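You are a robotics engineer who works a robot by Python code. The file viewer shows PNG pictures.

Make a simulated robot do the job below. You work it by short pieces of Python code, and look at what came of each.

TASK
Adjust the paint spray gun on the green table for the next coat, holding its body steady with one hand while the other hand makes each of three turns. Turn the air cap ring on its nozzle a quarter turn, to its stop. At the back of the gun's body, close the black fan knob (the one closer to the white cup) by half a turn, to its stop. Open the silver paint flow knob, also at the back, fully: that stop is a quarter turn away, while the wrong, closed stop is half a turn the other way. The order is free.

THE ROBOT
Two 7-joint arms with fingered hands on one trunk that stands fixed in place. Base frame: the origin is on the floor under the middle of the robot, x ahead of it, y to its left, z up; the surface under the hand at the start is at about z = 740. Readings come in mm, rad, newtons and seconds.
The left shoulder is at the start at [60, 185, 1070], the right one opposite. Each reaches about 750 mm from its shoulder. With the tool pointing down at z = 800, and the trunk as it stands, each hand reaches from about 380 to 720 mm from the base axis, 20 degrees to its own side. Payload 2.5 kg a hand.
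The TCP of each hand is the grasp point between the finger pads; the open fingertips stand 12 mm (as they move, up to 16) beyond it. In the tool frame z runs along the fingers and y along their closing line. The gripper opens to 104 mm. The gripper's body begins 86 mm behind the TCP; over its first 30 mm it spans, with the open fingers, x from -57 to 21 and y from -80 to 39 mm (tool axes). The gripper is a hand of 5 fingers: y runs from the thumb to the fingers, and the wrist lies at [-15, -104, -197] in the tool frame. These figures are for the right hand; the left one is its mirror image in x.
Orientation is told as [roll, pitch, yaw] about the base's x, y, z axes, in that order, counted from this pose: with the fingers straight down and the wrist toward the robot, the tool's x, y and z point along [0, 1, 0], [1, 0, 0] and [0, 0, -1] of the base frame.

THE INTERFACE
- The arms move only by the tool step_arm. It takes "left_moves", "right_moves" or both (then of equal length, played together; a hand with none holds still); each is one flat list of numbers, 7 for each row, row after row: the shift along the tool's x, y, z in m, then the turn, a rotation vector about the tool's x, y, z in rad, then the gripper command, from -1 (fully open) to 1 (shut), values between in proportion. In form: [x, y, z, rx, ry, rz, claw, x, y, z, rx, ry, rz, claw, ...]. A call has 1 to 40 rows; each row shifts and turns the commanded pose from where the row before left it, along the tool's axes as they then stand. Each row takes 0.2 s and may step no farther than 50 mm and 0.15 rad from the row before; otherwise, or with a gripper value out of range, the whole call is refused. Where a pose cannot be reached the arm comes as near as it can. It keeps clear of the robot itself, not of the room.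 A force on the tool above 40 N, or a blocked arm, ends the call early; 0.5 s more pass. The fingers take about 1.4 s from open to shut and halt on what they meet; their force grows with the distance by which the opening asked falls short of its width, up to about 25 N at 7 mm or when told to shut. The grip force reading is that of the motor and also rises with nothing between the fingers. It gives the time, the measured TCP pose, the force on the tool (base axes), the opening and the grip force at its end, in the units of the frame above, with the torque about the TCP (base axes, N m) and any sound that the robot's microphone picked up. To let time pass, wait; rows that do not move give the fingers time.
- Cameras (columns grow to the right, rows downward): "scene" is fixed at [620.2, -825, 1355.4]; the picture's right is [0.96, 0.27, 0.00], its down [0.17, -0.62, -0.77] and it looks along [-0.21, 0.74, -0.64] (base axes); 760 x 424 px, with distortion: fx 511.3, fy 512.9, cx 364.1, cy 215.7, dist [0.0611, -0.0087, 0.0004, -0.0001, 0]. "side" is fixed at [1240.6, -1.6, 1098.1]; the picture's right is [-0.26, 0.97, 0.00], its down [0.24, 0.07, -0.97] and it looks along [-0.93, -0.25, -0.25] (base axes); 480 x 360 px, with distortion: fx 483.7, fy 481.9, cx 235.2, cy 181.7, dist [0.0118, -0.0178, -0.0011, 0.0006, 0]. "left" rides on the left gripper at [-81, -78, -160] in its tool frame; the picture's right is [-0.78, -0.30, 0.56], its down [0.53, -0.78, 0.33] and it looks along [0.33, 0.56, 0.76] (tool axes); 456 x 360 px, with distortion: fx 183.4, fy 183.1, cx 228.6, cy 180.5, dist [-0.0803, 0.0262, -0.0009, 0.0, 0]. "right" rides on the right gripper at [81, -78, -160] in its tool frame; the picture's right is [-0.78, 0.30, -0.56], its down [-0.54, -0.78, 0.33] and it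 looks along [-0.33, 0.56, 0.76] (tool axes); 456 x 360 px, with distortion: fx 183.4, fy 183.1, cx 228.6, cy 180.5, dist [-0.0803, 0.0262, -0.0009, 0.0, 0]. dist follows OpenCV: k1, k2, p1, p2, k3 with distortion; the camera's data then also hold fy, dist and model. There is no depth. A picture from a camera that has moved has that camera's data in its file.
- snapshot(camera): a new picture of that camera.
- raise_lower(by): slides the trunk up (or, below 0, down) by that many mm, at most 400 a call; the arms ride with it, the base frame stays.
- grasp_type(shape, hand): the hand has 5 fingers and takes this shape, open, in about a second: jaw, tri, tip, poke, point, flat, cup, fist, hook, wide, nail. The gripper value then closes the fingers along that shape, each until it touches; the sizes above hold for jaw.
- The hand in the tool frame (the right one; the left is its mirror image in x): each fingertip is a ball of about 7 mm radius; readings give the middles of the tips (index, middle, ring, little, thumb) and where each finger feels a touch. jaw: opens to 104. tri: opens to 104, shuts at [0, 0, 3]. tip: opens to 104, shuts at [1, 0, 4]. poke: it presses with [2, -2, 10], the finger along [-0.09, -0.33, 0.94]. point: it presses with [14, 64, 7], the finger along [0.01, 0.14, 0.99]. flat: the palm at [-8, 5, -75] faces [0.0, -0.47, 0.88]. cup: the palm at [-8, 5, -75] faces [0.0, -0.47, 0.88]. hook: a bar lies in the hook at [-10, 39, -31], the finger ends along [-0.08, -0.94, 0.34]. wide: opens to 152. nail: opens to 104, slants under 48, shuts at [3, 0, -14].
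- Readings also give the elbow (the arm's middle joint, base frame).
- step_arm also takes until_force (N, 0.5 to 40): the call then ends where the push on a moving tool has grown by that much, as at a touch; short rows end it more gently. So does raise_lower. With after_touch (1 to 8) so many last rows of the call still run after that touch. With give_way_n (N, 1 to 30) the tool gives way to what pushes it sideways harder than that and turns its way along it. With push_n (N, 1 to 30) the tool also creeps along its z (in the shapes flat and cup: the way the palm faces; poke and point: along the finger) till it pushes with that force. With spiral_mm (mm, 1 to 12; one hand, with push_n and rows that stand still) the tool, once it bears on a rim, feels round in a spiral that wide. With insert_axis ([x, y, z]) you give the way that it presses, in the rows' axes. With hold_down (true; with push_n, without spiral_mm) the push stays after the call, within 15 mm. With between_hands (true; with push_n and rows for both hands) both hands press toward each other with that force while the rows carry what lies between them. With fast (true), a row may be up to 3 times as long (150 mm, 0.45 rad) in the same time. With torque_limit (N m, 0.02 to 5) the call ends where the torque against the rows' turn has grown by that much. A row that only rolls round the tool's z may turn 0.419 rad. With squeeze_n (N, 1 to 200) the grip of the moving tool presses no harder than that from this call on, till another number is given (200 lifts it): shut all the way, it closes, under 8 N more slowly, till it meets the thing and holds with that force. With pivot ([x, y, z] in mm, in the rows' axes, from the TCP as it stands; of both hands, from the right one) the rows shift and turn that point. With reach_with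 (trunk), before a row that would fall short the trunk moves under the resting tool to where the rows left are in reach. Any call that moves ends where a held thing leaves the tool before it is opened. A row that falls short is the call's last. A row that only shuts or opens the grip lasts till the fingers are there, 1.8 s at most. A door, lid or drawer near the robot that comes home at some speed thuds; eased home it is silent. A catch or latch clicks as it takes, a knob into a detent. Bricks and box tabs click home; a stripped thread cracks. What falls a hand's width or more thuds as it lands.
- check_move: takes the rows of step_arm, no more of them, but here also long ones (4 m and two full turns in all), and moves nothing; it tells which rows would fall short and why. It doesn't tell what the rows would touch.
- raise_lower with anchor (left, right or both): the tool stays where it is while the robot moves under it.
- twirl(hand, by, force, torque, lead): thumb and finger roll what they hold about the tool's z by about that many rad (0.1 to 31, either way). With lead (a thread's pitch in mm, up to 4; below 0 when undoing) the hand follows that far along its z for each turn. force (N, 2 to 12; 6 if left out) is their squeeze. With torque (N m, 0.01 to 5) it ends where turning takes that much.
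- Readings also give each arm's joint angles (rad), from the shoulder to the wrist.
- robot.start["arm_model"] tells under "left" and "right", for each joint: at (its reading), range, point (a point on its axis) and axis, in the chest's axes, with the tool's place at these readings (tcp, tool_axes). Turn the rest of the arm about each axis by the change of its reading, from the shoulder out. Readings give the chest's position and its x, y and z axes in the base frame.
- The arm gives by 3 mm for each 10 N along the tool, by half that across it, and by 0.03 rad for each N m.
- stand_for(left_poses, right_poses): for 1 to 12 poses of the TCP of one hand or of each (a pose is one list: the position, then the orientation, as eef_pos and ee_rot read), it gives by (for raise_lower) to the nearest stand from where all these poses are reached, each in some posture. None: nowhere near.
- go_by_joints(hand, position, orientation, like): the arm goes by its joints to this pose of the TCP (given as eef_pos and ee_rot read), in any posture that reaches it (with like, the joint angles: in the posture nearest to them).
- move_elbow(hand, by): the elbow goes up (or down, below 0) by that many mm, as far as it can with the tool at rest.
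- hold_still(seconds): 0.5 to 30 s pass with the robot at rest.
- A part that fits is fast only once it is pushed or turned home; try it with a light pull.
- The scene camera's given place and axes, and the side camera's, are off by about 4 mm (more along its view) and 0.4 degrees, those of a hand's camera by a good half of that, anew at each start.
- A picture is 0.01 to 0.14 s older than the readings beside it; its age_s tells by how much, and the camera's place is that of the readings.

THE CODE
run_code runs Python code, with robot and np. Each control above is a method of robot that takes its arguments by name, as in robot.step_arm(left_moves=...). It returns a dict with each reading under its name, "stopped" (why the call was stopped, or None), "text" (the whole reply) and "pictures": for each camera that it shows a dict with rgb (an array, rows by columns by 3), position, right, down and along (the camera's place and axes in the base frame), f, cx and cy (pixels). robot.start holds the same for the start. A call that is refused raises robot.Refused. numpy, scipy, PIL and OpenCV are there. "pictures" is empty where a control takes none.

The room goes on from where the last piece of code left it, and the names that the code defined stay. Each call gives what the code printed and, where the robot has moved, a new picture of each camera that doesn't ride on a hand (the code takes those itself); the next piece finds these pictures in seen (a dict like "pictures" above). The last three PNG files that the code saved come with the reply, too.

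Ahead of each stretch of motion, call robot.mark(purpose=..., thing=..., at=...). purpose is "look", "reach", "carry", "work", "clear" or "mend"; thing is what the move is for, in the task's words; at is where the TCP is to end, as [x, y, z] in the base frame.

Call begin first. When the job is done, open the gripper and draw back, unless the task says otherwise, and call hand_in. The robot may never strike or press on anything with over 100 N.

Request:
begin()

```text
The code runs in /workdir/runs/start0.
t: 0.0
left_eef_pos: [436.4, 12.6, 987.8]
left_ee_rot: [0.001, 0.002, 0.001]
left_wrist_force: [0.0, -1.1, -0.1]
left_torque: [-0.02, 0.0, -0.02]
left_gripper_width: 103.6
left_finger_force: 0.0
left_shape: jaw
left_fingertips: [[-5.1, 57.8, 3.0], [10.5, 59.5, 4.0], [27.5, 60.4, -0.1], [42.9, 57.0, -19.3], [0.2, -59.0, 1.2]]
left_joint angles: [1.819, 0.428, -1.396, 1.936, 1.23, -1.698, 1.456]
left_elbow: [306.2, 278.4, 1137.7]
right_eef_pos: [361.6, -326.7, 966.4]
right_ee_rot: [0.003, 0.003, -0.002]
right_wrist_force: [0.4, 0.1, -0.8]
right_torque: [0.01, 0.01, -0.01]
right_gripper_width: 103.6
right_finger_force: 0.0
right_shape: jaw
right_fingertips: [[6.0, 57.8, 3.2], [-11.5, 58.9, 4.3], [-28.0, 59.2, 0.1], [-42.2, 56.3, -19.0], [0.0, -58.2, 1.9]]
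right_joint angles: [0.787, 1.855, -0.497, 2.238, -1.557, 1.124, -2.571]
right_elbow: [27.2, -445.2, 1125.7]
trunk travel left (down, up): [-625.0, 225.0]
chest position: [3.3, -1.6, 1070.4]
chest axes: [[1.0, 0.0002, -0.0029], [-0.0002, 1.0, 0.0015], [0.0029, -0.0015, 1.0]]
at 0 s; pictures: scene, side
```

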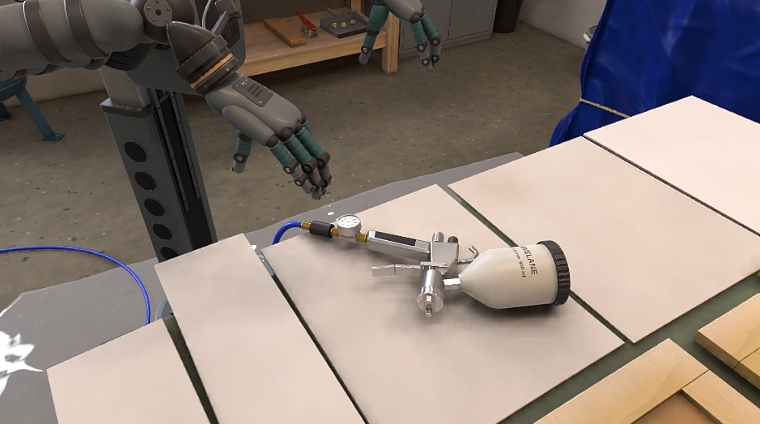

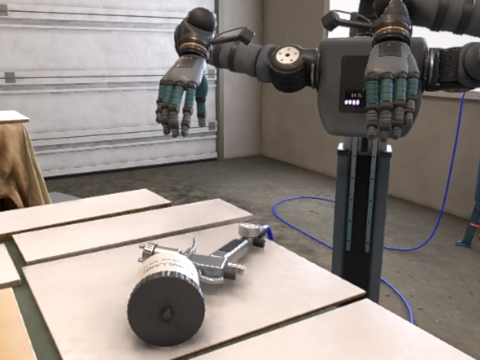

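```python
import numpy as np, cv2, json
from PIL import Image
print(robot.start.keys())
S=robot.start['pictures']
for k in S: print(k,{a:b for a,b in S[k].items() if a!='rgb'})
def crop(p,box,s,name):
    im=Image.fromarray(p['rgb'] if isinstance(p,dict) else p).crop(box)
    im=im.resize((int(im.width*s),int(im.height*s)),Image.LANCZOS); im.save(name)
crop(S['scene'],(260,180,600,340),4,'a.png')
crop(S['side'],(100,200,300,360),6,'b.png')
l=robot.snapshot(camera='left'); r=robot.snapshot(camera='right')
print(l.keys())
L=l['pictures']['left'];R=r['pictures']['right']
im=np.hstack([L['rgb'],R['rgb']]); crop(im,(0,0,912,360),2,'c.png')
print({a:b for a,b in L.items() if a!='rgb'})
print(robot.start['arm_model'])
```

```text
dict_keys(['stopped', 'text', 't', 'left_eef_pos', 'left_ee_rot', 'left_wrist_force', 'left_torque', 'left_gripper_width', 'left_finger_force', 'left_shape', 'left_fingertips', 'left_joint angles', 'left_elbow', 'right_eef_pos', 'right_ee_rot', 'right_wrist_force', 'right_torque', 'right_gripper_width', 'right_finger_force', 'right_shape', 'right_fingertips', 'right_joint angles', 'right_elbow', 'trunk travel left (down, up)', 'chest position', 'chest axes', 'pictures', 'arm_model'])
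scene {'position': array([ 620.2, -825. , 1355.4]), 'right': array([0.963 , 0.2696, 0.    ]), 'down': array([ 0.1728, -0.6172, -0.7676]), 'along': array([-0.2069,  0.7392, -0.6409]), 'f': 511.3, 'cx': 364.1, 'cy': 215.7, 'fy': 512.9, 'dist': array([ 0.0611, -0.0087,  0.0004, -0.0001,  0.    ]), 'model': 'radial', 'age_s': 0.08}
right {'position': array([ 285. , -246.3, 1127.3]), 'right': array([ 0.2968, -0.7765,  0.5558]), 'down': array([-0.7769, -0.5348, -0.3322]), 'along': array([ 0.5552, -0.3333, -0.762 ]), 'f': 183.4, 'cx': 228.6, 'cy': 180.5, 'fy': 183.1, 'dist': array([-0.0803,  0.0262, -0.0009,  0.    ,  0.    ]), 'model': 'radial', 'age_s': 0.022}
left {'position': array([ 358.7,  -69. , 1147.4]), 'right': array([-0.2945, -0.7761, -0.5578]), 'down': array([-0.7783,  0.5334, -0.3312]), 'along': array([ 0.5546,  0.3366, -0.7611]), 'f': 183.4, 'cx': 228.6, 'cy': 180.5, 'fy': 183.1, 'dist': array([-0.0803,  0.0262, -0.0009,  0.    ,  0.    ]), 'model': 'radial', 'age_s': 0.035}
side {'position': array([1240.6,   -1.6, 1098.1]), 'right': array([-0.2601,  0.9656,  0.    ]), 'down': array([ 0.2422,  0.0652, -0.968 ]), 'along': array([-0.9347, -0.2518, -0.2508]), 'f': 483.7, 'cx': 235.2, 'cy': 181.7, 'fy': 481.9, 'dist': array([ 0.0118, -0.0178, -0.0011,  0.0006,  0.    ]), 'model': 'radial', 'age_s': 0.063}
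dict_keys(['stopped', 'text', 'taken', 'pictures'])
{'position': array([ 358.7,  -69. , 1147.4]), 'right': array([-0.2945, -0.7761, -0.5578]), 'down': array([-0.7783,  0.5334, -0.3312]), 'along': array([ 0.5546,  0.3366, -0.7611]), 'f': 183.4, 'cx': 228.6, 'cy': 180.5, 'fy': 183.1, 'dist': array([-0.0803,  0.0262, -0.0009,  0.    ,  0.    ]), 'model': 'radial', 'age_s': 0.035}
{'left': {'at': [1.81811, 0.42761, -1.39539, 1.93522, 1.23116, -1.6989, 1.45578], 'range': [[-1.15192, 2.96706], [-0.40143, 2.56563], [-2.56563, 2.56563], [0.03491, 2.51327], [-2.86234, 2.86234], [-2.00713, 2.00713], [-3.00197, 3.00197]], 'point': [[56.9, 126.5, -0.1], [56.9, 186.7, -0.2], [128.3, 220.3, 18.0], [302.0, 280.8, 65.9], [322.2, 201.8, 86.2], [324.8, 31.1, 116.4], [358.1, 31.0, 72.6]], 'axis': [[0.0, -1.0, 0.0015], [-0.2477, 0.0015, 0.9688], [-0.8816, -0.415, -0.2247], [0.314, -0.1602, -0.9358], [-0.0149, 0.9847, -0.1736], [-0.7905, -0.118, -0.601], [-0.6054, 0.0014, 0.7959]], 'slides': [False, False, False, False, False, False, False], 'tcp': [430.2, 15.6, -80.4], 'tool_axes': [[-0.0017, 1.0, -0.0031], [1.0, 0.0017, 0.0045], [0.0045, -0.0031, -1.0]]}, 'right': {'at': [0.78697, 1.85546, -0.49794, 2.23699, -1.55614, 1.12329, -2.57017], 'range': [[-1.15192, 2.96706], [-0.40143, 2.56563], [-2.56563, 2.56563], [0.03491, 2.51327], [-2.86234, 2.86234], [-2.00713, 2.00713], [-3.00197, 3.00197]], 'point': [[56.9, -123.1, 0.3], [56.9, -183.3, 0.4], [40.8, -261.1, 16.6], [21.9, -445.1, 60.2], [101.1, -422.0, 76.4], [251.2, -337.4, 96.1], [284.5, -337.5, 52.4]], 'axis': [[0.0, -1.0, 0.0015], [-0.704, -0.0011, -0.7102], [-0.1995, -0.9594, 0.1992], [-0.2626, 0.2482, 0.9324], [0.8655, 0.4878, 0.1139], [-0.4304, 0.8405, -0.3292], [0.6056, -0.0016, -0.7958]], 'slides': [False, False, False, False, False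, False, False], 'tcp': [356.5, -322.8, -100.6], 'tool_axes': [[0.0, 1.0, -0.002], [1.0, 0.0, 0.0047], [0.0047, -0.002, -1.0]]}}
at 0 s; pictures: a.png, b.png, c.png
```

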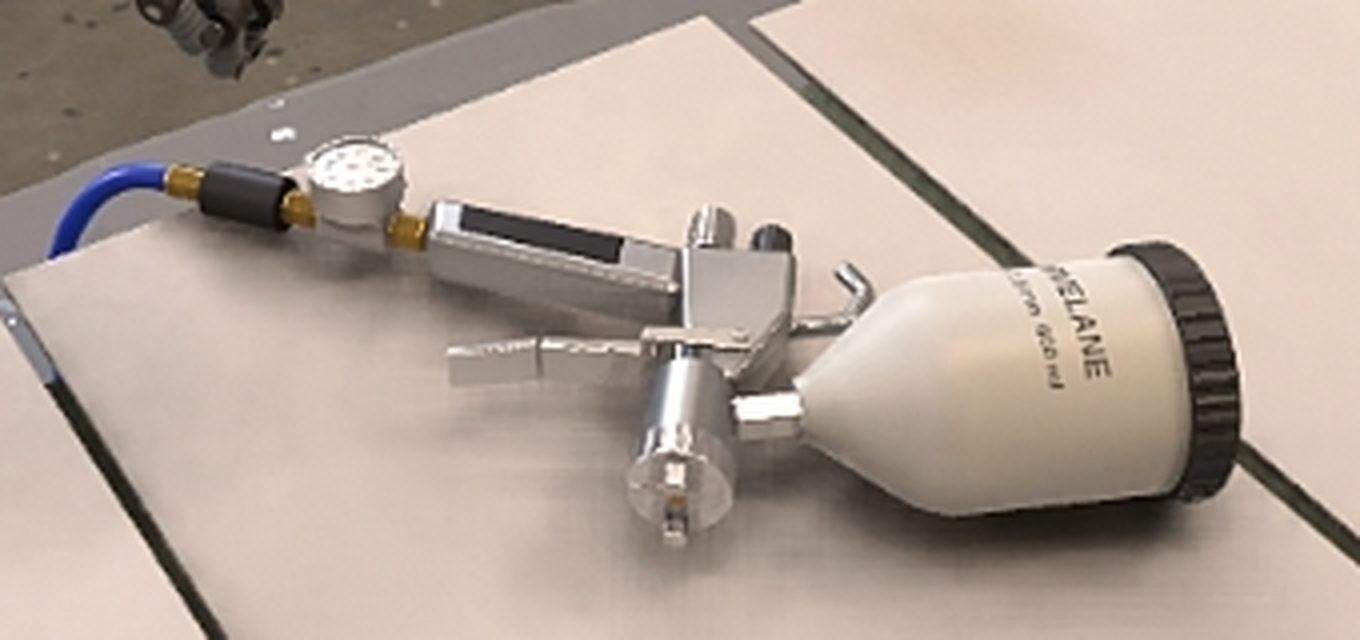

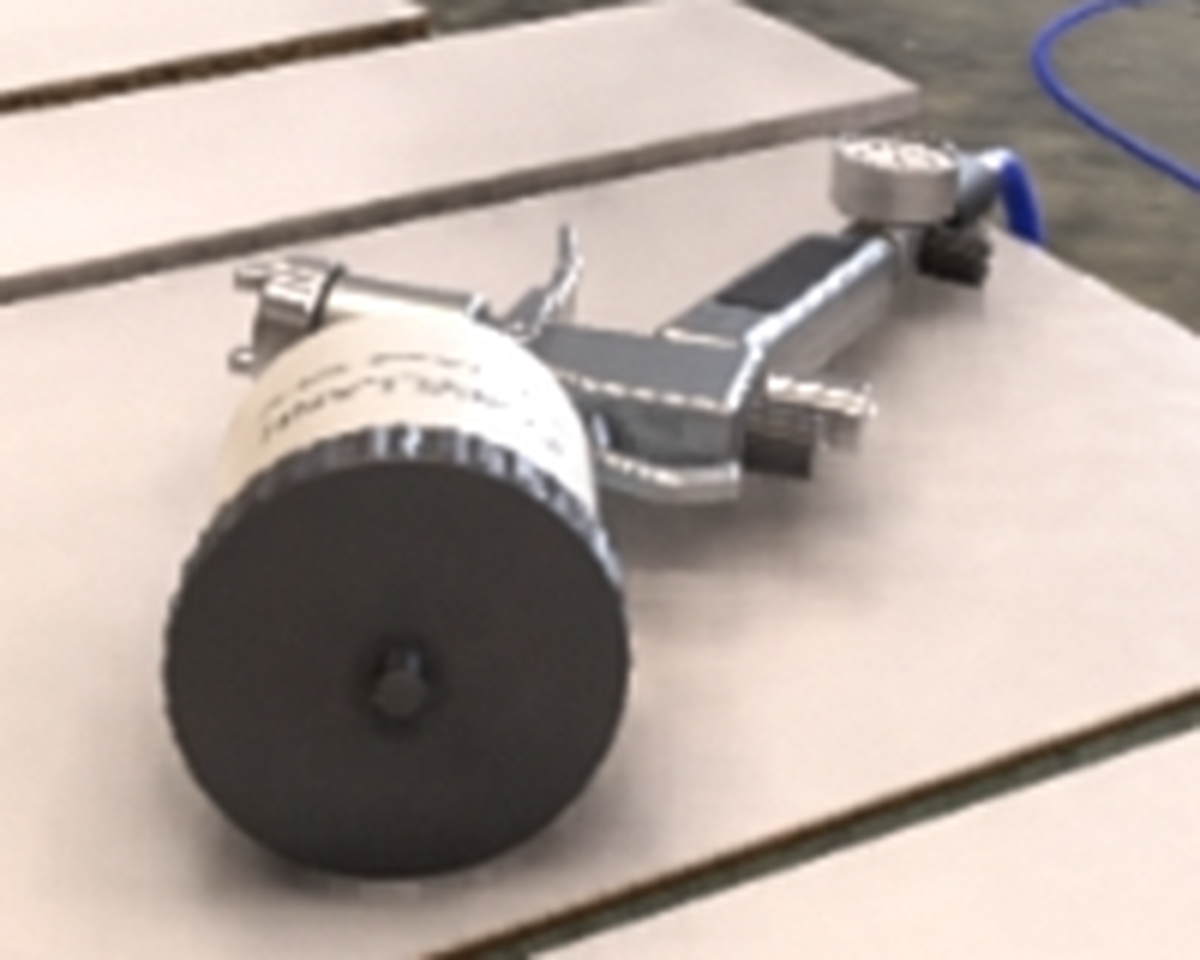

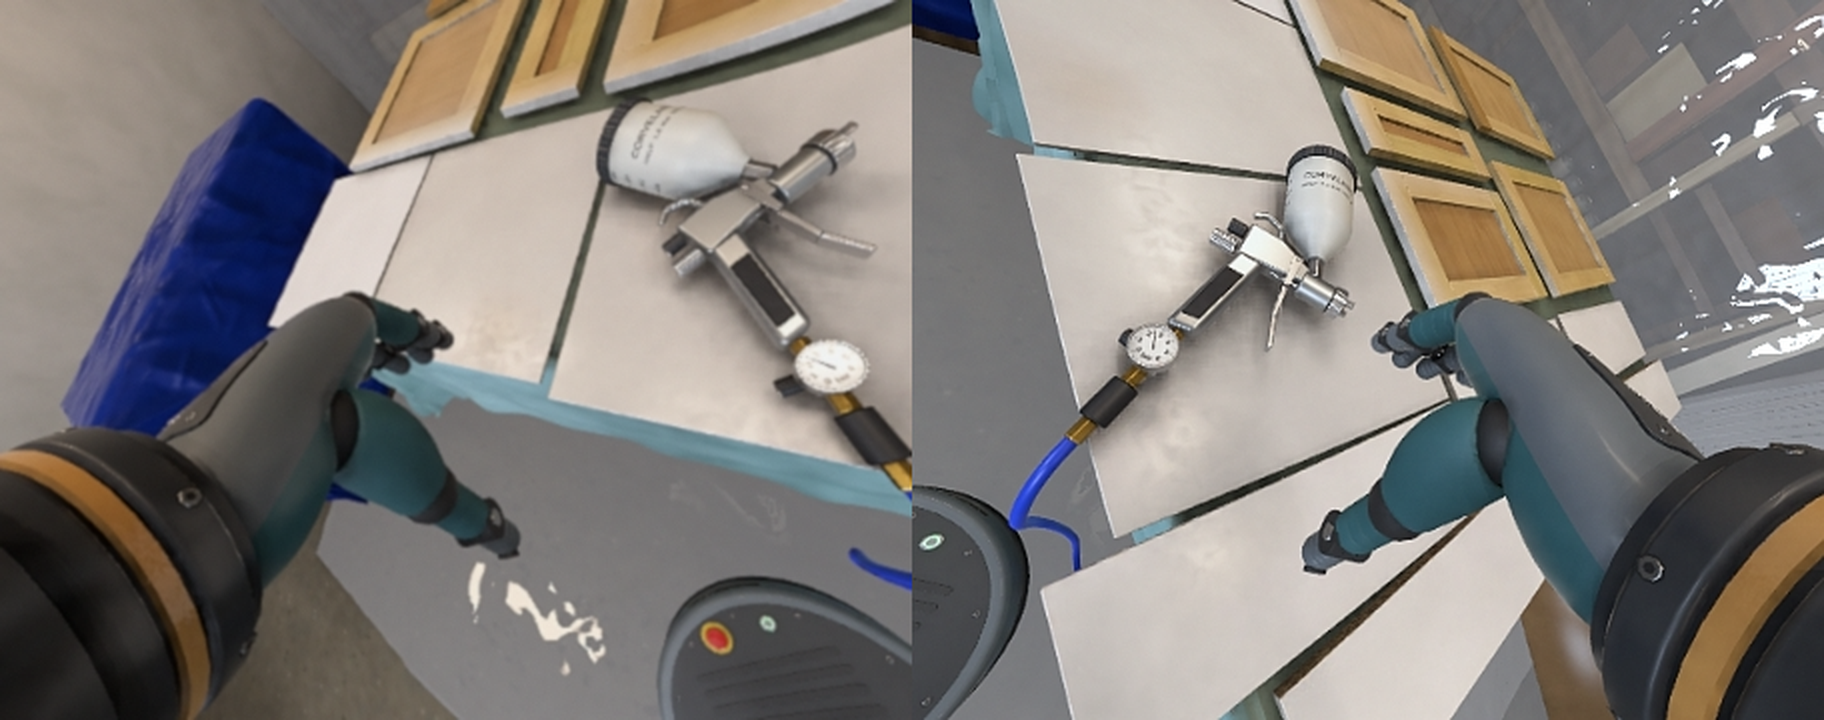

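```python
def gcrop(p,box,s,name,step=10,pts=None):
    rgb=p['rgb'] if isinstance(p,dict) else p
    im=np.array(Image.fromarray(rgb).crop(box).resize((int((box[2]-box[0])*s),int((box[3]-box[1])*s)),Image.BICUBIC))
    im=im.copy()
    for x in range((box[0]//step+1)*step,box[2],step):
        X=int((x-box[0]+0.5)*s); cv2.line(im,(X,0),(X,8),(255,0,0),1); cv2.putText(im,str(x),(X-12,20),0,0.4,(255,0,0),1)
    for y in range((box[1]//step+1)*step,box[3],step):
        Y=int((y-box[1]+0.5)*s); cv2.line(im,(0,Y),(8,Y),(255,0,0),1); cv2.putText(im,str(y),(10,Y+4),0,0.4,(255,0,0),1)
    if pts is not None:
        for q in pts:
            cv2.circle(im,(int((q[0]-box[0]+0.5)*s),int((q[1]-box[1]+0.5)*s)),3,(0,255,0),-1)
    Image.fromarray(im).save(name)
gcrop(L,(290,35,456,215),7,'a.png')
gcrop(R,(85,60,245,210),8,'b.png')
gcrop(S['scene'],(395,215,505,330),10,'c.png')
```

```text
at 0 s; pictures: a.png, b.png, c.png
```

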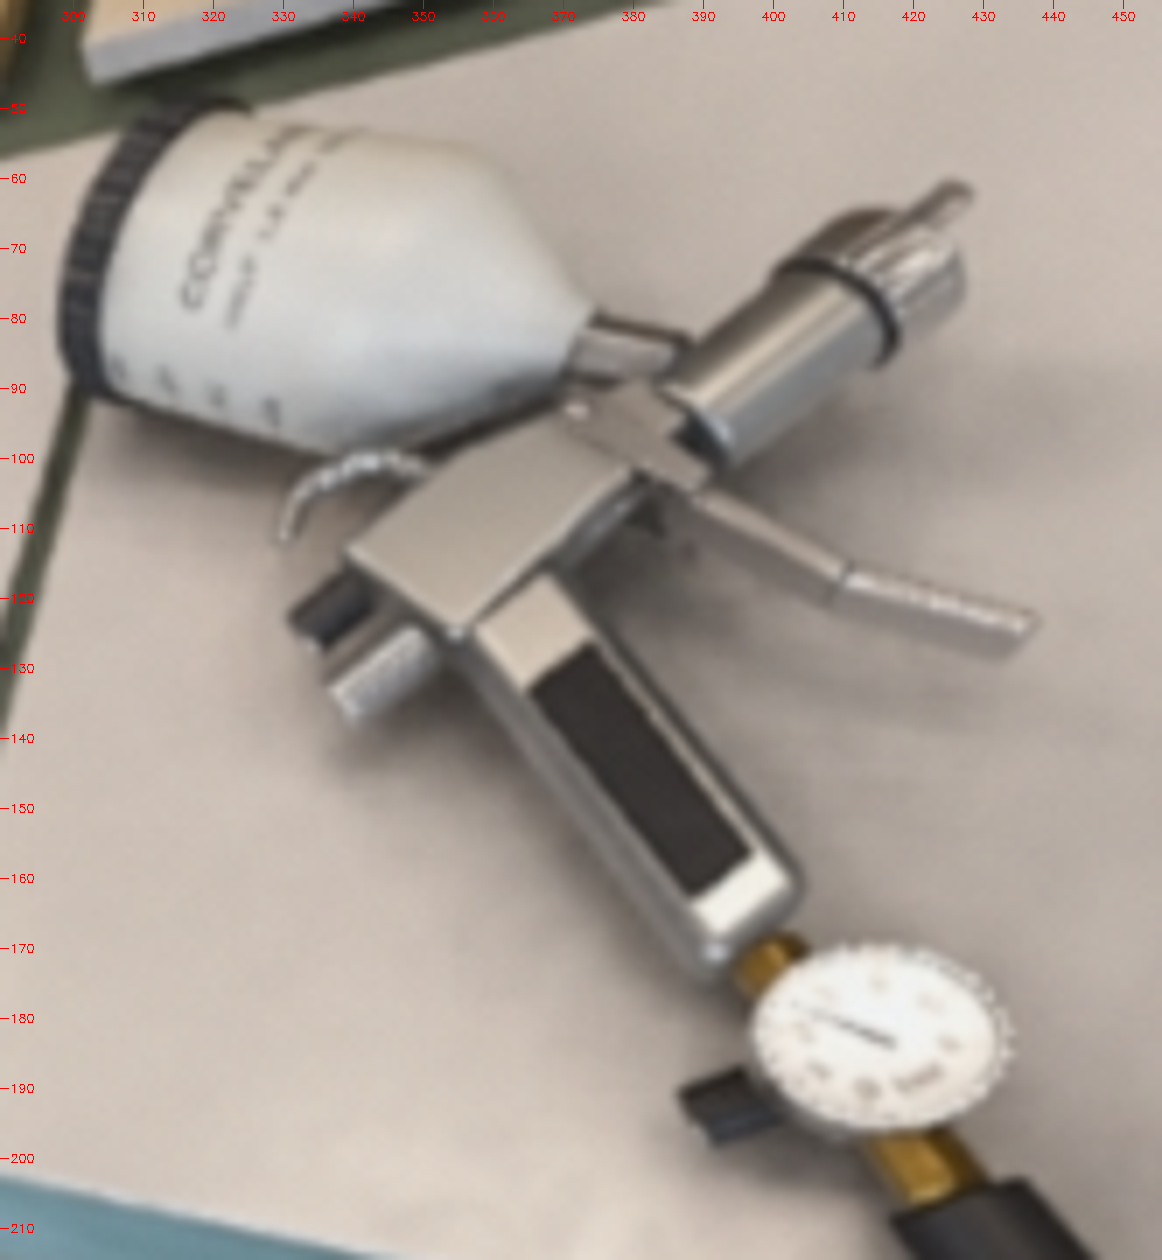

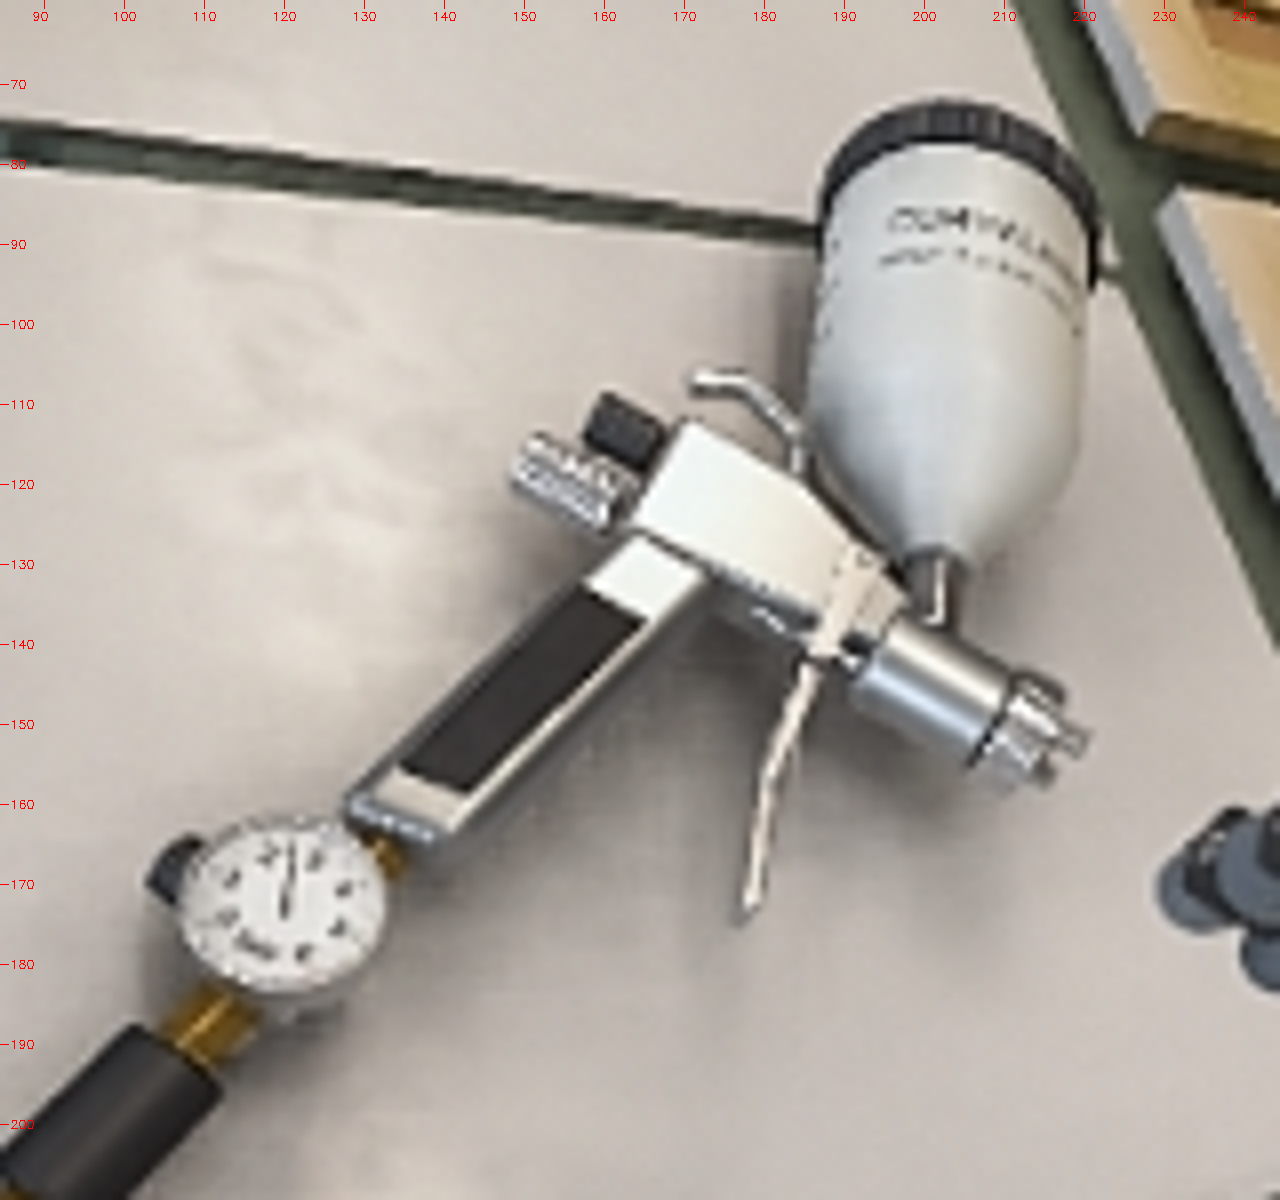

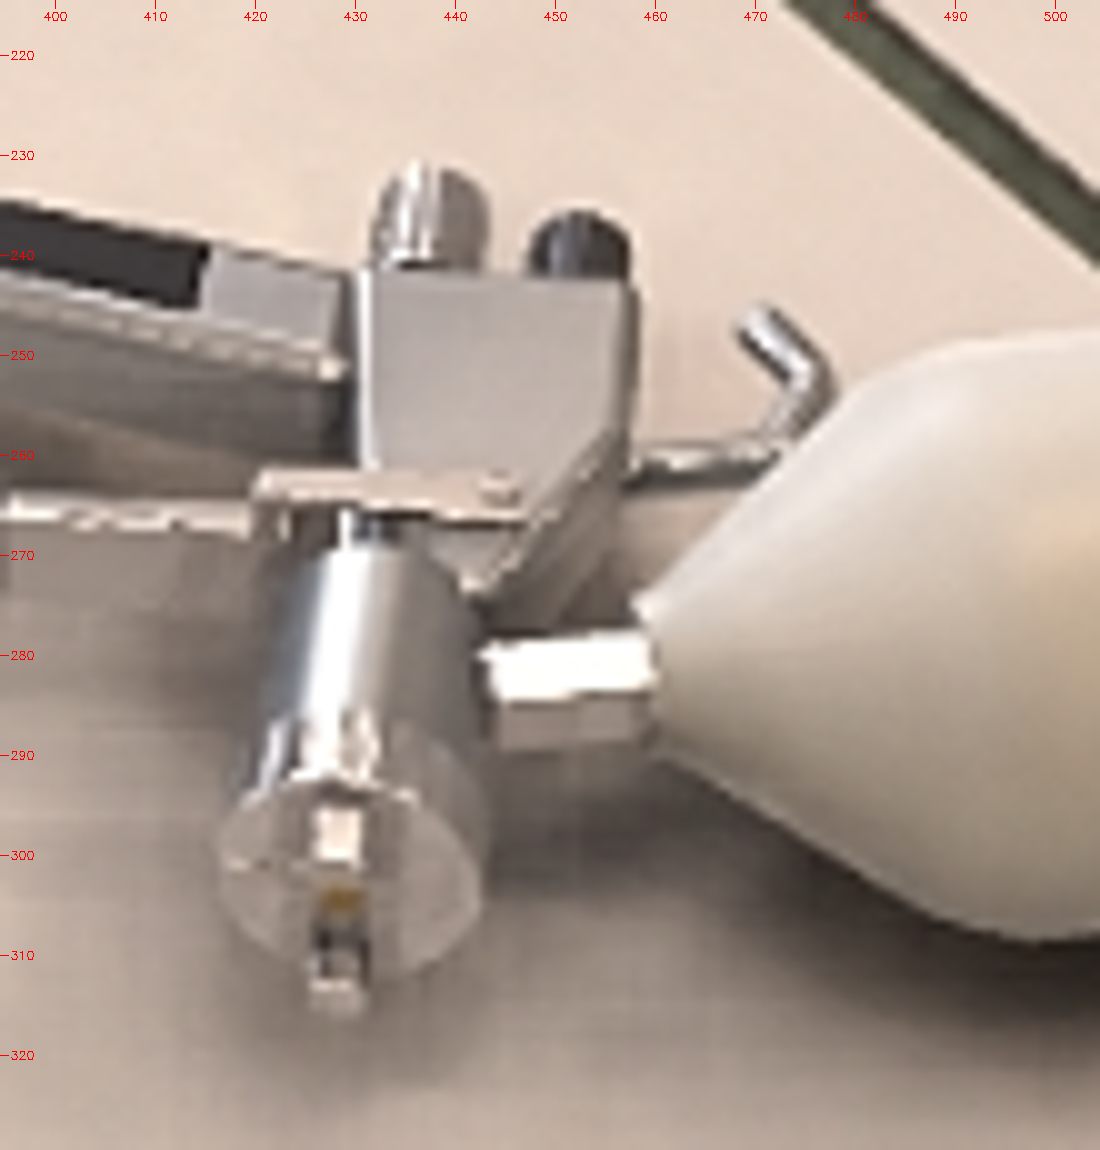

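```python
def K(p): return np.array([[p['f'],0,p['cx']],[0,p['fy'],p['cy']],[0,0,1.]])
def Rc(p):
    M=np.array([p['right'],p['down'],p['along']]); u,s,v=np.linalg.svd(M); return u@v
def ray(p,uv):
    n=cv2.undistortPointsIter(np.array([[uv]],float),K(p),np.array(p['dist'],float),None,None,(3,100,1e-9))[0,0]
    d=Rc(p).T@np.array([n[0],n[1],1.]); return np.array(p['position'],float),d/np.linalg.norm(d)
def proj(p,X):
    X=np.atleast_2d(np.array(X,float)); c=(X-p['position'])@Rc(p).T
    return cv2.projectPoints(c,np.zeros(3),np.zeros(3),K(p),np.array(p['dist'],float))[0][:,0]
def tri(obs,verbose=True):
    A=np.zeros((3,3));b=np.zeros(3)
    for p,uv in obs:
        o,d=ray(p,uv);P=np.eye(3)-np.outer(d,d);A+=P;b+=P@o
    X=np.linalg.solve(A,b)
    return X,[np.round(proj(p,X)[0]-uv,1).tolist() for p,uv in obs]
def onz(p,uv,z):
    o,d=ray(p,uv);return o+d*(z-o[2])/d[2]
SC=S['scene'];SD=S['side']
def cv(box,s): return lambda X,Y:(box[0]+X/s-0.5,box[1]+Y/s-0.5)
l_=cv((290,35),7);r_=cv((85,60),8);c_=cv((395,215),10);c4=cv((260,180),4);d_=cv((100,200),6)
pts={
'gauge':[(L,l_(884,1038)),(R,r_(285,905)),(SC,c4(356,166)),(SD,d_(893,155))],
'body_back_top':[(L,l_(350,550)),(R,r_(690,420)),(SC,c_(625,283)),(SD,d_(735,408))],
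'body_back_bot':[(L,l_(457,630)),(R,r_(632,520)),(SC,c_(365,268)),(SD,d_(752,350))],
'pivot':[(L,l_(576,409)),(R,r_(858,560)),(SC,c_(500,490))],
'hook_tip':[(L,l_(283,540)),(R,r_(692,383)),(SC,c_(752,315))],
'pad1':[(L,l_(528,688)),(R,r_(585,585)),(SC,c4(623,240))],
'pad2':[(L,l_(593,643)),(R,r_(647,620)),(SC,c4(618,263))],
'pad3':[(L,l_(752,853)),(R,r_(460,795)),(SC,c4(460,230))],
'pad4':[(L,l_(693,900)),(R,r_(397,770)),(SC,c4(464,205))],
'horn_top':[(L,l_(957,190)),(R,r_(1082,740)),(SC,c_(338,858)),(SD,d_(240,276))],
'horn_bot':[(R,r_(1050,775)),(SC,c_(337,1000)),(SD,d_(235,360))],
'silver_end':[(L,l_(340,690)),(R,r_(527,458)),(SD,d_(868,417))],
'black_end':[(L,l_(303,620)),(R,r_(597,415)),(SD,d_(812,445))],
'trigger_tip':[(L,l_(1035,622)),(R,r_(750,912)),(SC,c4(449,350)),(SD,d_(567,228))],
}
G={}
for k,o in pts.items():
    X,e=tri(o);G[k]=X;print(k,X.round(1),e)
gcrop(SD,(125,225,265,300),9,'a.png')
```

```text
gauge [ 415.  -197.3  793.1] [[0.9, 0.9], [1.8, -1.5], [-1.2, -0.1], [0.8, 0.6]]
body_back_top [ 599.7 -196.4  790. ] [[-0.0, 0.5], [0.2, -0.5], [-0.6, -0.8], [-1.1, 0.8]]
body_back_bot [ 559.  -201.9  787.7] [[0.7, 0.2], [0.5, -0.4], [-0.2, -0.7], [0.2, 0.9]]
pivot [ 589.5 -257.5  797.2] [[0.7, 1.3], [0.7, -0.7], [0.3, 0.0]]
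hook_tip [ 621.9 -189.2  780.4] [[0.4, 0.8], [0.5, -0.5], [0.3, -0.1]]
pad1 [ 533.7 -202.9  785. ] [[0.1, 0.7], [0.5, -0.3], [0.1, -0.1]]
pad2 [ 534.3 -220.5  787.4] [[-0.0, 0.5], [0.4, -0.5], [-0.4, 0.2]]
pad3 [ 466.  -210.5  780.1] [[0.4, 1.8], [1.3, -1.0], [-0.1, 0.1]]
pad4 [ 463.3 -194.9  779.5] [[0.6, 1.6], [1.1, -1.4], [-0.4, 0.4]]
horn_top [ 578.6 -339.8  802.3] [[1.3, 0.3], [0.2, -0.5], [0.2, -0.5], [-0.3, 0.6]]
horn_bot [ 579.7 -343.   777.3] [[0.2, 0.0], [-0.6, -1.3], [-0.7, 1.0]]
silver_end [ 566.3 -169.7  777.4] [[0.0, 2.0], [1.3, -0.9], [-0.6, -0.2]]
black_end [ 592.1 -176.3  780. ] [[0.5, 1.5], [1.4, -0.9], [0.3, 0.1]]
trigger_tip [ 480.  -282.8  784.5] [[2.3, 1.0], [0.5, -1.7], [-0.5, -0.1], [-0.2, 0.7]]
at 0 s; pictures: a.png
```

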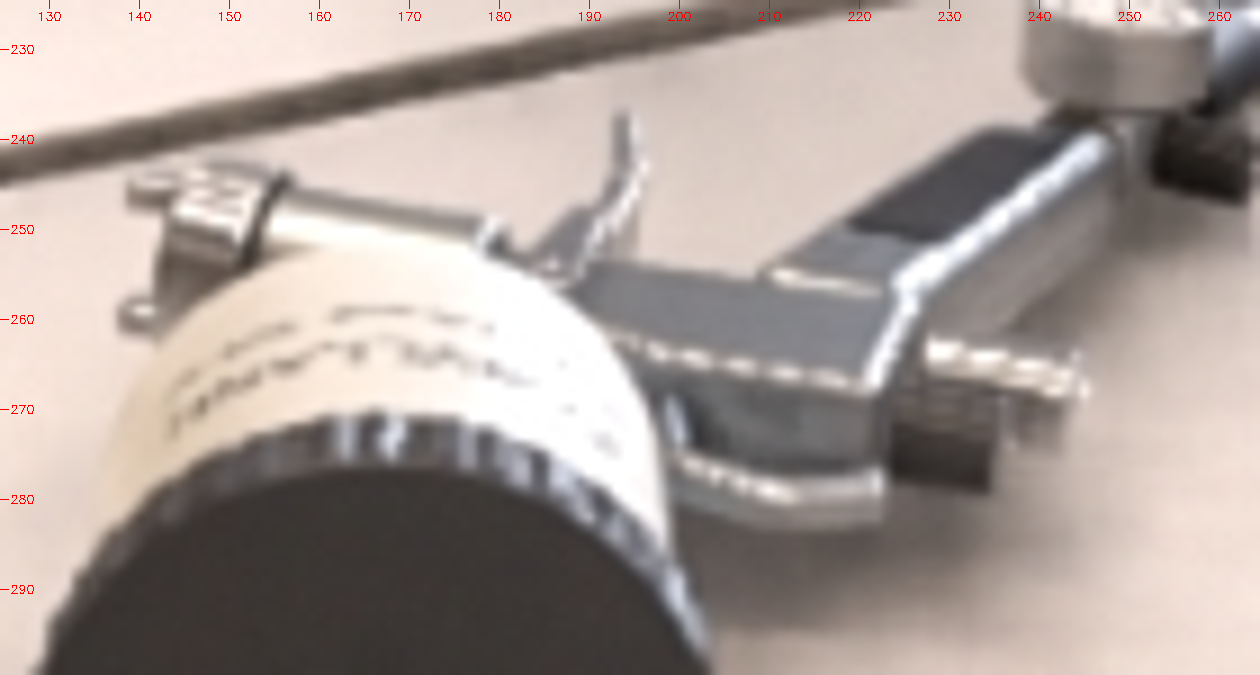

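```python
from scipy.spatial.transform import Rotation as Rot
from scipy.optimize import least_squares
gcrop(SC,(230,170,660,360),3,'a.png',step=20)
gcrop(SD,(0,180,480,360),3,'b.png',step=20)
def ortho(p,z,x0=300,x1=800,y0=-420,y1=-60,s=2):
    xs=np.arange(x1,x0,-1/s);ys=np.arange(y1,y0,-1/s)
    Y,X=np.meshgrid(ys,xs);P=np.stack([X.ravel(),Y.ravel(),np.full(X.size,z)],1)
    uv=proj(p,P).reshape(X.shape+(2,)).astype(np.float32)
    im=cv2.remap(p['rgb'],uv[...,0],uv[...,1],cv2.INTER_CUBIC)
    for x in range(int(np.ceil(x0/20)*20),x1,20): cv2.putText(im,str(x),(2,int((x1-x)*s)+4),0,0.4,(255,0,0),1);cv2.line(im,(30,int((x1-x)*s)),(38,int((x1-x)*s)),(255,0,0))
    for y in range(int(np.ceil(y0/20)*20),y1,20): cv2.putText(im,str(y),(int((y1-y)*s)-16,12),0,0.35,(255,0,0),1);cv2.line(im,(int((y1-y)*s),14),(int((y1-y)*s),22),(255,0,0))
    return im
Image.fromarray(np.hstack([ortho(L,780),ortho(R,780)])).save('c.png')
```

```text
at 0 s; pictures: a.png, b.png, c.png
```

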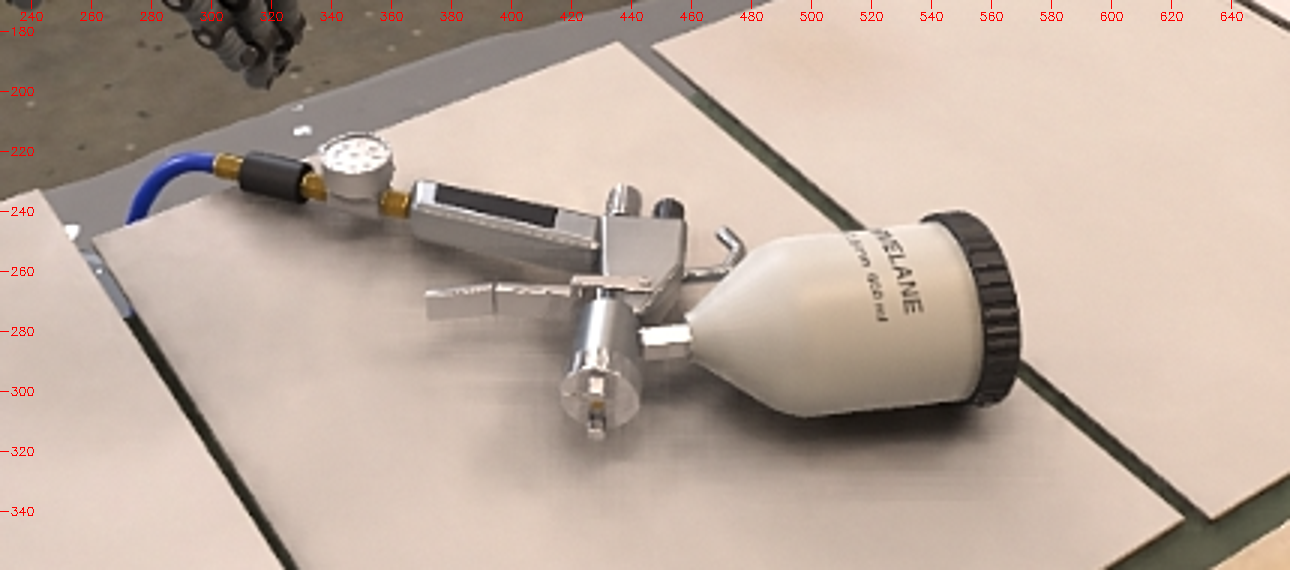

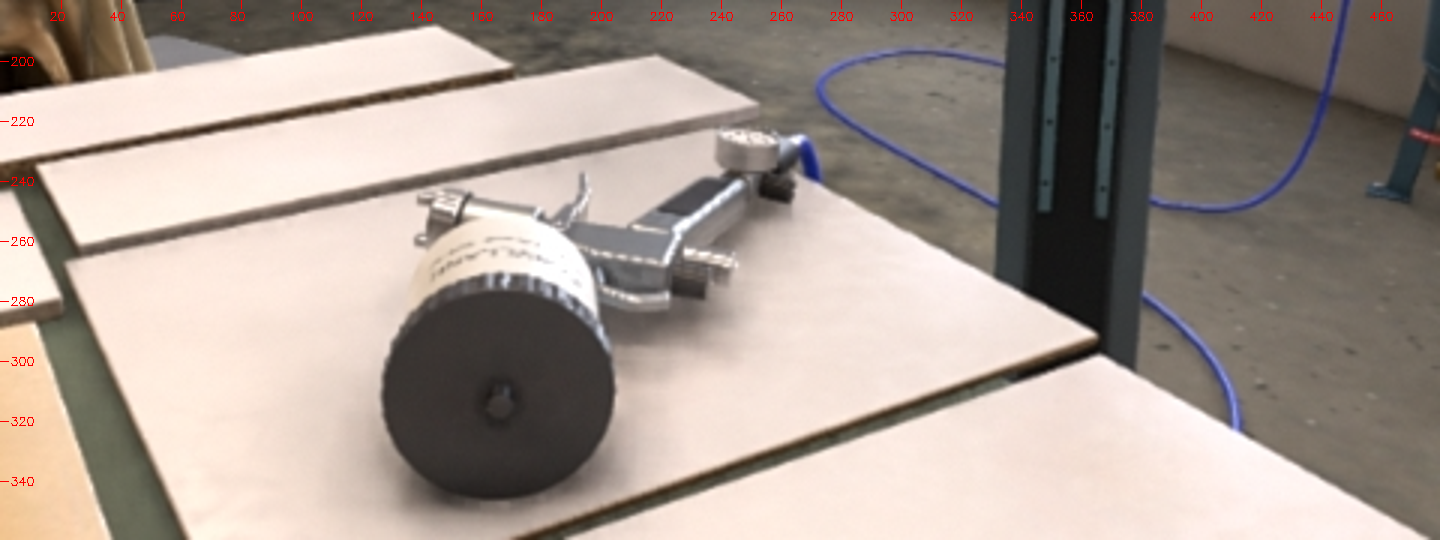

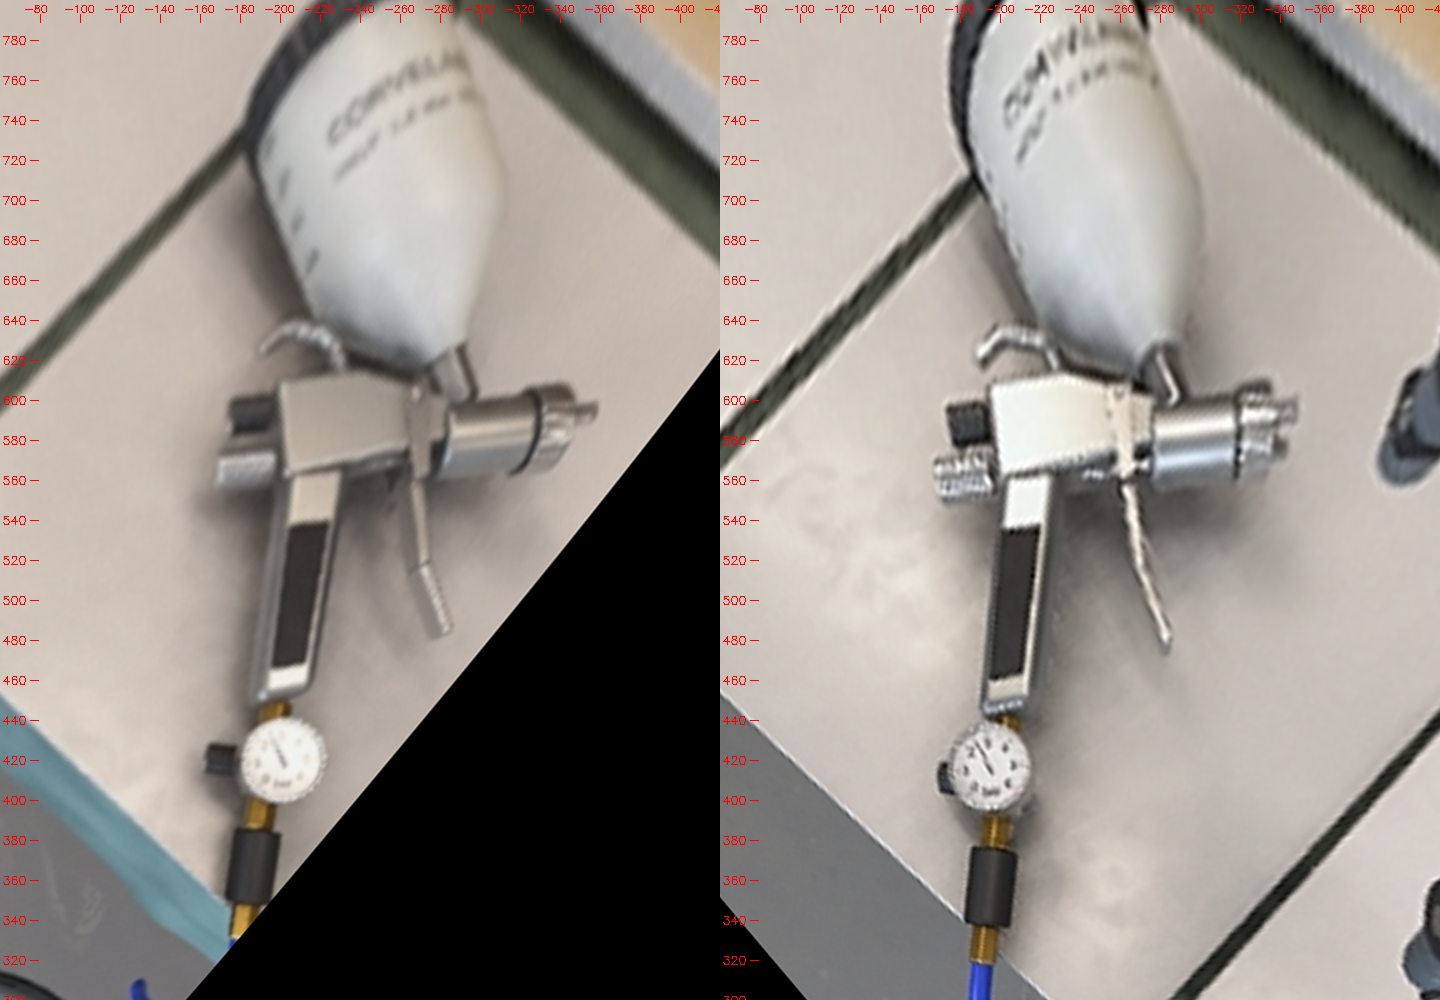

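```python
a3=cv((230,170),3);b3=cv((0,180),3)
pts['corner1']=[(SC,a3(620,42)),(SD,b3(1096,336)),(R,(51.7,77)),(L,(274,198.5))]
pts['corner2']=[(SC,a3(1186,518)),(SD,b3(66,261))]
pts['corner3']=[(SC,a3(93,238)),(R,((1115-912)/2-.25,537/2-.25))]
pts['corner4']=[(SC,a3(38,189)),(SD,b3(757,102))]
for k in ['corner1','corner2','corner3','corner4']:
    X,e=tri(pts[k]);G[k]=X;print(k,X.round(1),e)
print('lid', tri([(SD,d_(397,665)),(SC,c4(1185,372))]))
# bundle adjust
cams=[SC,SD,L,R];sig=[(4,0.007),(4,0.007),(2.3,0.004),(2.3,0.004)]
def adj(p,v):
    q=dict(p);M=Rc(p)@Rot.from_rotvec(v[3:]).as_matrix().T
    q['position']=np.array(p['position'])+v[:3];q['right'],q['down'],q['along']=M;return q
names=list(pts)
def res(v):
    C={id(c):adj(c,v[6*i:6*i+6]) for i,c in enumerate(cams)};out=[]
    for i in range(4): out+=list(v[6*i:6*i+3]/sig[i][0])+list(v[6*i+3:6*i+6]/sig[i][1])
    for j,k in enumerate(names):
        X=v[24+3*j:27+3*j]
        for p,uv in pts[k]: out+=list((proj(C[id(p)],X)[0]-uv)/0.5)
    return np.array(out)
v0=np.r_[np.zeros(24),np.concatenate([G[k] for k in names])]
sol=least_squares(res,v0,loss='soft_l1',x_scale='jac')
np.set_printoptions(suppress=True,precision=3,linewidth=160)
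print(sol.x[:24].reshape(4,6),sol.cost)
for j,k in enumerate(names): G[k]=sol.x[24+3*j:27+3*j];print(k,G[k].round(1))
CADJ={n:sol.x[6*i:6*i+6] for i,n in enumerate(['scene','side','left','right'])}
SCa,SDa,La,Ra=[adj(c,sol.x[6*i:6*i+6]) for i,c in enumerate(cams)]
```

```text
corner1 [531.8  16.4 744.8] [[-1.8, -0.6], [1.2, 1.0], [3.3, -0.3], [0.0, 0.6]]
corner2 [ 806.8 -382.6  858.2] [[-4.6, -5.3], [-6.1, 3.0]]
corner3 [ 272.3 -255.5  744.5] [[-1.6, 0.2], [0.1, -1.8]]
corner4 [ 232.6 -234.7  755.8] [[-0.1, -0.2], [-0.1, 0.1]]
lid (array([ 749.82368171, -224.58832826,  794.9308046 ]), [[-2.2, 1.9], [-1.2, -2.1]])
[[ 0.3    6.182 -1.383 -0.001 -0.001  0.012]
 [ 5.184 -2.363  3.627  0.002  0.    -0.004]
 [-5.168 -0.043  1.464 -0.001  0.004  0.   ]
 [ 1.051 -0.4   -2.495 -0.001 -0.    -0.001]] 34.89480240241727
gauge [ 410.7 -198.1  794.2]
body_back_top [ 594.7 -196.9  790.7]
body_back_bot [ 554.3 -202.6  788.6]
pivot [ 583.7 -257.6  800. ]
hook_tip [ 615.3 -190.   783.5]
pad1 [ 528.2 -203.8  787.5]
pad2 [ 529.  -221.3  790.2]
pad3 [ 461.3 -211.5  782.6]
pad4 [ 458.7 -195.9  782. ]
horn_top [ 574.2 -339.9  803.4]
horn_bot [ 576.7 -343.2  778.9]
silver_end [ 562.2 -170.4  776.6]
black_end [ 588.8 -177.7  779.6]
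trigger_tip [ 476.3 -282.9  785.8]
corner1 [526.8  16.1 744.7]
corner2 [ 804.4 -384.7  861.5]
corner3 [ 271.2 -257.1  746.4]
corner4 [ 227.1 -234.6  754.6]
at 0 s; pictures: none, as the robot has not moved
```

```python
pts.pop('corner2');names=list(pts)
for k in names: G[k]=tri(pts[k])[0]
v0=np.r_[np.zeros(24),np.concatenate([G[k] for k in names])]
sol=least_squares(res,v0,loss='soft_l1',x_scale='jac')
print(sol.x[:24].reshape(4,6),sol.cost)
for j,k in enumerate(names): G[k]=sol.x[24+3*j:27+3*j];print(k,G[k].round(1))
CADJ={n:sol.x[6*i:6*i+6] for i,n in enumerate(['scene','side','left','right'])}
SCa,SDa,La,Ra=[adj(c,sol.x[6*i:6*i+6]) for i,c in enumerate(cams)]
top=np.array([G[k] for k in ['body_back_top','body_back_bot','pad1','pad2','pad3','pad4']])
R0=np.array([[0,1,0],[1,0,0],[0,0,-1.]]).T
def rpy2R(r): return Rot.from_euler('xyz',r).as_matrix()@R0
def R2rpy(M): return Rot.from_matrix(M@R0.T).as_euler('xyz')
AM=robot.start['arm_model']
CH0=np.array(robot.start['chest position']);CA=np.array(robot.start['chest axes']).T
def fk(h,q,dz=0,full=False):
    m=AM[h];Rr=np.eye(3);t=np.zeros(3);P=[];A=[]
    for i in range(7):
        a=np.array(m['axis'][i]);a/=np.linalg.norm(a);p=np.array(m['point'][i])
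        P.append(Rr@p+t);A.append(Rr@a)
        Ri=Rot.from_rotvec(a*(q[i]-m['at'][i])).as_matrix()
        t=t+Rr@(p-Ri@p);Rr=Rr@Ri
    o=CH0+[0,0,dz]
    pos=CA@(Rr@np.array(m['tcp'])+t)+o;M=CA@Rr@np.array(m['tool_axes']).T
    if full: return pos,M,np.array(P)@CA.T+o,np.array(A)@CA.T
    return pos,M
def ik(h,pos,M,q0,dz=0,it=80):
    lo,hi=np.array(AM[h]['range']).T;q=np.array(q0,float)
    for _ in range(it):
        p,Mm,P,A=fk(h,q,dz,True)
        e=np.r_[(pos-p)/300,Rot.from_matrix(M@Mm.T).as_rotvec()]
        if np.linalg.norm(e)<2e-4: break
        J=np.vstack([np.cross(A,p-P).T/300,A.T])
        free=np.ones(7,bool)
        for _2 in range(3):
            Jf=J*free;dq=Jf.T@np.linalg.solve(Jf@Jf.T+1e-3*np.eye(6),e)
            bad=((q+dq>hi-0.02)&(dq>0))|((q+dq<lo+0.02)&(dq<0))
            if not (bad&free).any(): break
            free&=~bad
        dq*=min(1,0.3/max(1e-9,np.abs(dq).max()))
        q=np.clip(q+dq,lo+0.02,hi-0.02)
    return q,np.linalg.norm(e[:3])*300,np.linalg.norm(e[3:])
for h in ['left','right']:
    q=robot.start[h+'_joint angles'];p,M,P,A=fk(h,q,0,True);print(p,R2rpy(M),robot.start[h+'_eef_pos']);print(P)
    for e in [0.035,0.3,0.5,0.7,1.0]:
        qq=list(q);qq[3]=e;_,_,P,_=fk(h,qq,0,True);print(e,np.linalg.norm(P[5]-P[1]),end='; ')
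```

```text
[[ 1.477  1.774  0.124 -0.     0.001  0.009]
 [ 1.196 -1.436  2.498  0.002 -0.002 -0.002]
 [-4.53   0.149  1.057 -0.001  0.003 -0.001]
 [ 1.43  -0.239 -2.53  -0.    -0.    -0.002]] 20.649568351122465
gauge [ 411.5 -197.9  793.5]
body_back_top [ 595.9 -196.9  790.1]
body_back_bot [ 555.3 -202.6  788. ]
pivot [ 585.1 -257.8  798.9]
hook_tip [ 616.9 -190.   782.4]
pad1 [ 529.3 -203.8  786.7]
pad2 [ 530.1 -221.3  789.4]
pad3 [ 462.2 -211.4  781.9]
pad4 [ 459.5 -195.8  781.4]
horn_top [ 575.2 -340.2  802.5]
horn_bot [ 577.4 -343.1  777.8]
silver_end [ 562.9 -170.3  776.2]
black_end [ 589.3 -177.4  779.2]
trigger_tip [ 477.  -282.9  784.9]
corner1 [527.8  15.8 744.8]
corner3 [ 271.4 -257.1  746.2]
corner4 [ 226.8 -234.8  753.9]
[433.471  14.196 989.033] [-0.002 -0.004  0.002] [436.4, 12.6, 987.8]
[[  60.174  124.912 1070.325]
 [  60.162  185.112 1070.315]
 [ 131.579  218.727 1088.419]
 [ 305.345  279.259 1136.043]
 [ 325.587  200.214 1156.127]
 [ 328.249   29.448 1185.949]
 [ 361.51    29.402 1142.119]]
0.035 525.6043592334034; 0.3 525.0797599009416; 0.5 518.5871580822969; 0.7 506.91744187729813; 1.0 479.97542518873075; [ 359.544 -324.009  968.385] [-0.002 -0.002  0.002] [361.6, -326.7, 966.4]
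[[  60.225 -124.689 1070.35 ]
 [  60.238 -184.889 1070.36 ]
 [  44.225 -262.727 1086.464]
 [  25.542 -446.812 1129.8  ]
 [ 104.74  -423.603 1145.856]
 [ 254.744 -338.782 1165.34 ]
 [ 287.939 -338.824 1121.56 ]]
0.035 525.7773098672702; 0.3 525.240701924936; 0.5 518.7371822895782; 0.7 507.0550732921705; 1.0 480.0919700223325;
at 0 s; pictures: none, as the robot has not moved
```

```python
def tips_world(r,h):
    return np.array(r[h+'_eef_pos'])+np.array(r[h+'_fingertips'])@rpy2R(r[h+'_ee_rot']).T
tw=np.vstack([tips_world(robot.start,'left'),tips_world(robot.start,'right')])
gcrop(SC,(150,0,460,210),4,'a.png',pts=proj(SCa,tw))
gcrop(SD,(140,0,440,150),4.5,'b.png',pts=proj(SDa,tw))
twl=tips_world(robot.start,'left');twr=tips_world(robot.start,'right')
gcrop(R,(200,120,456,360),4,'c.png',pts=proj(R,twr))
```

```text
at 0 s; pictures: a.png, b.png, c.png
```

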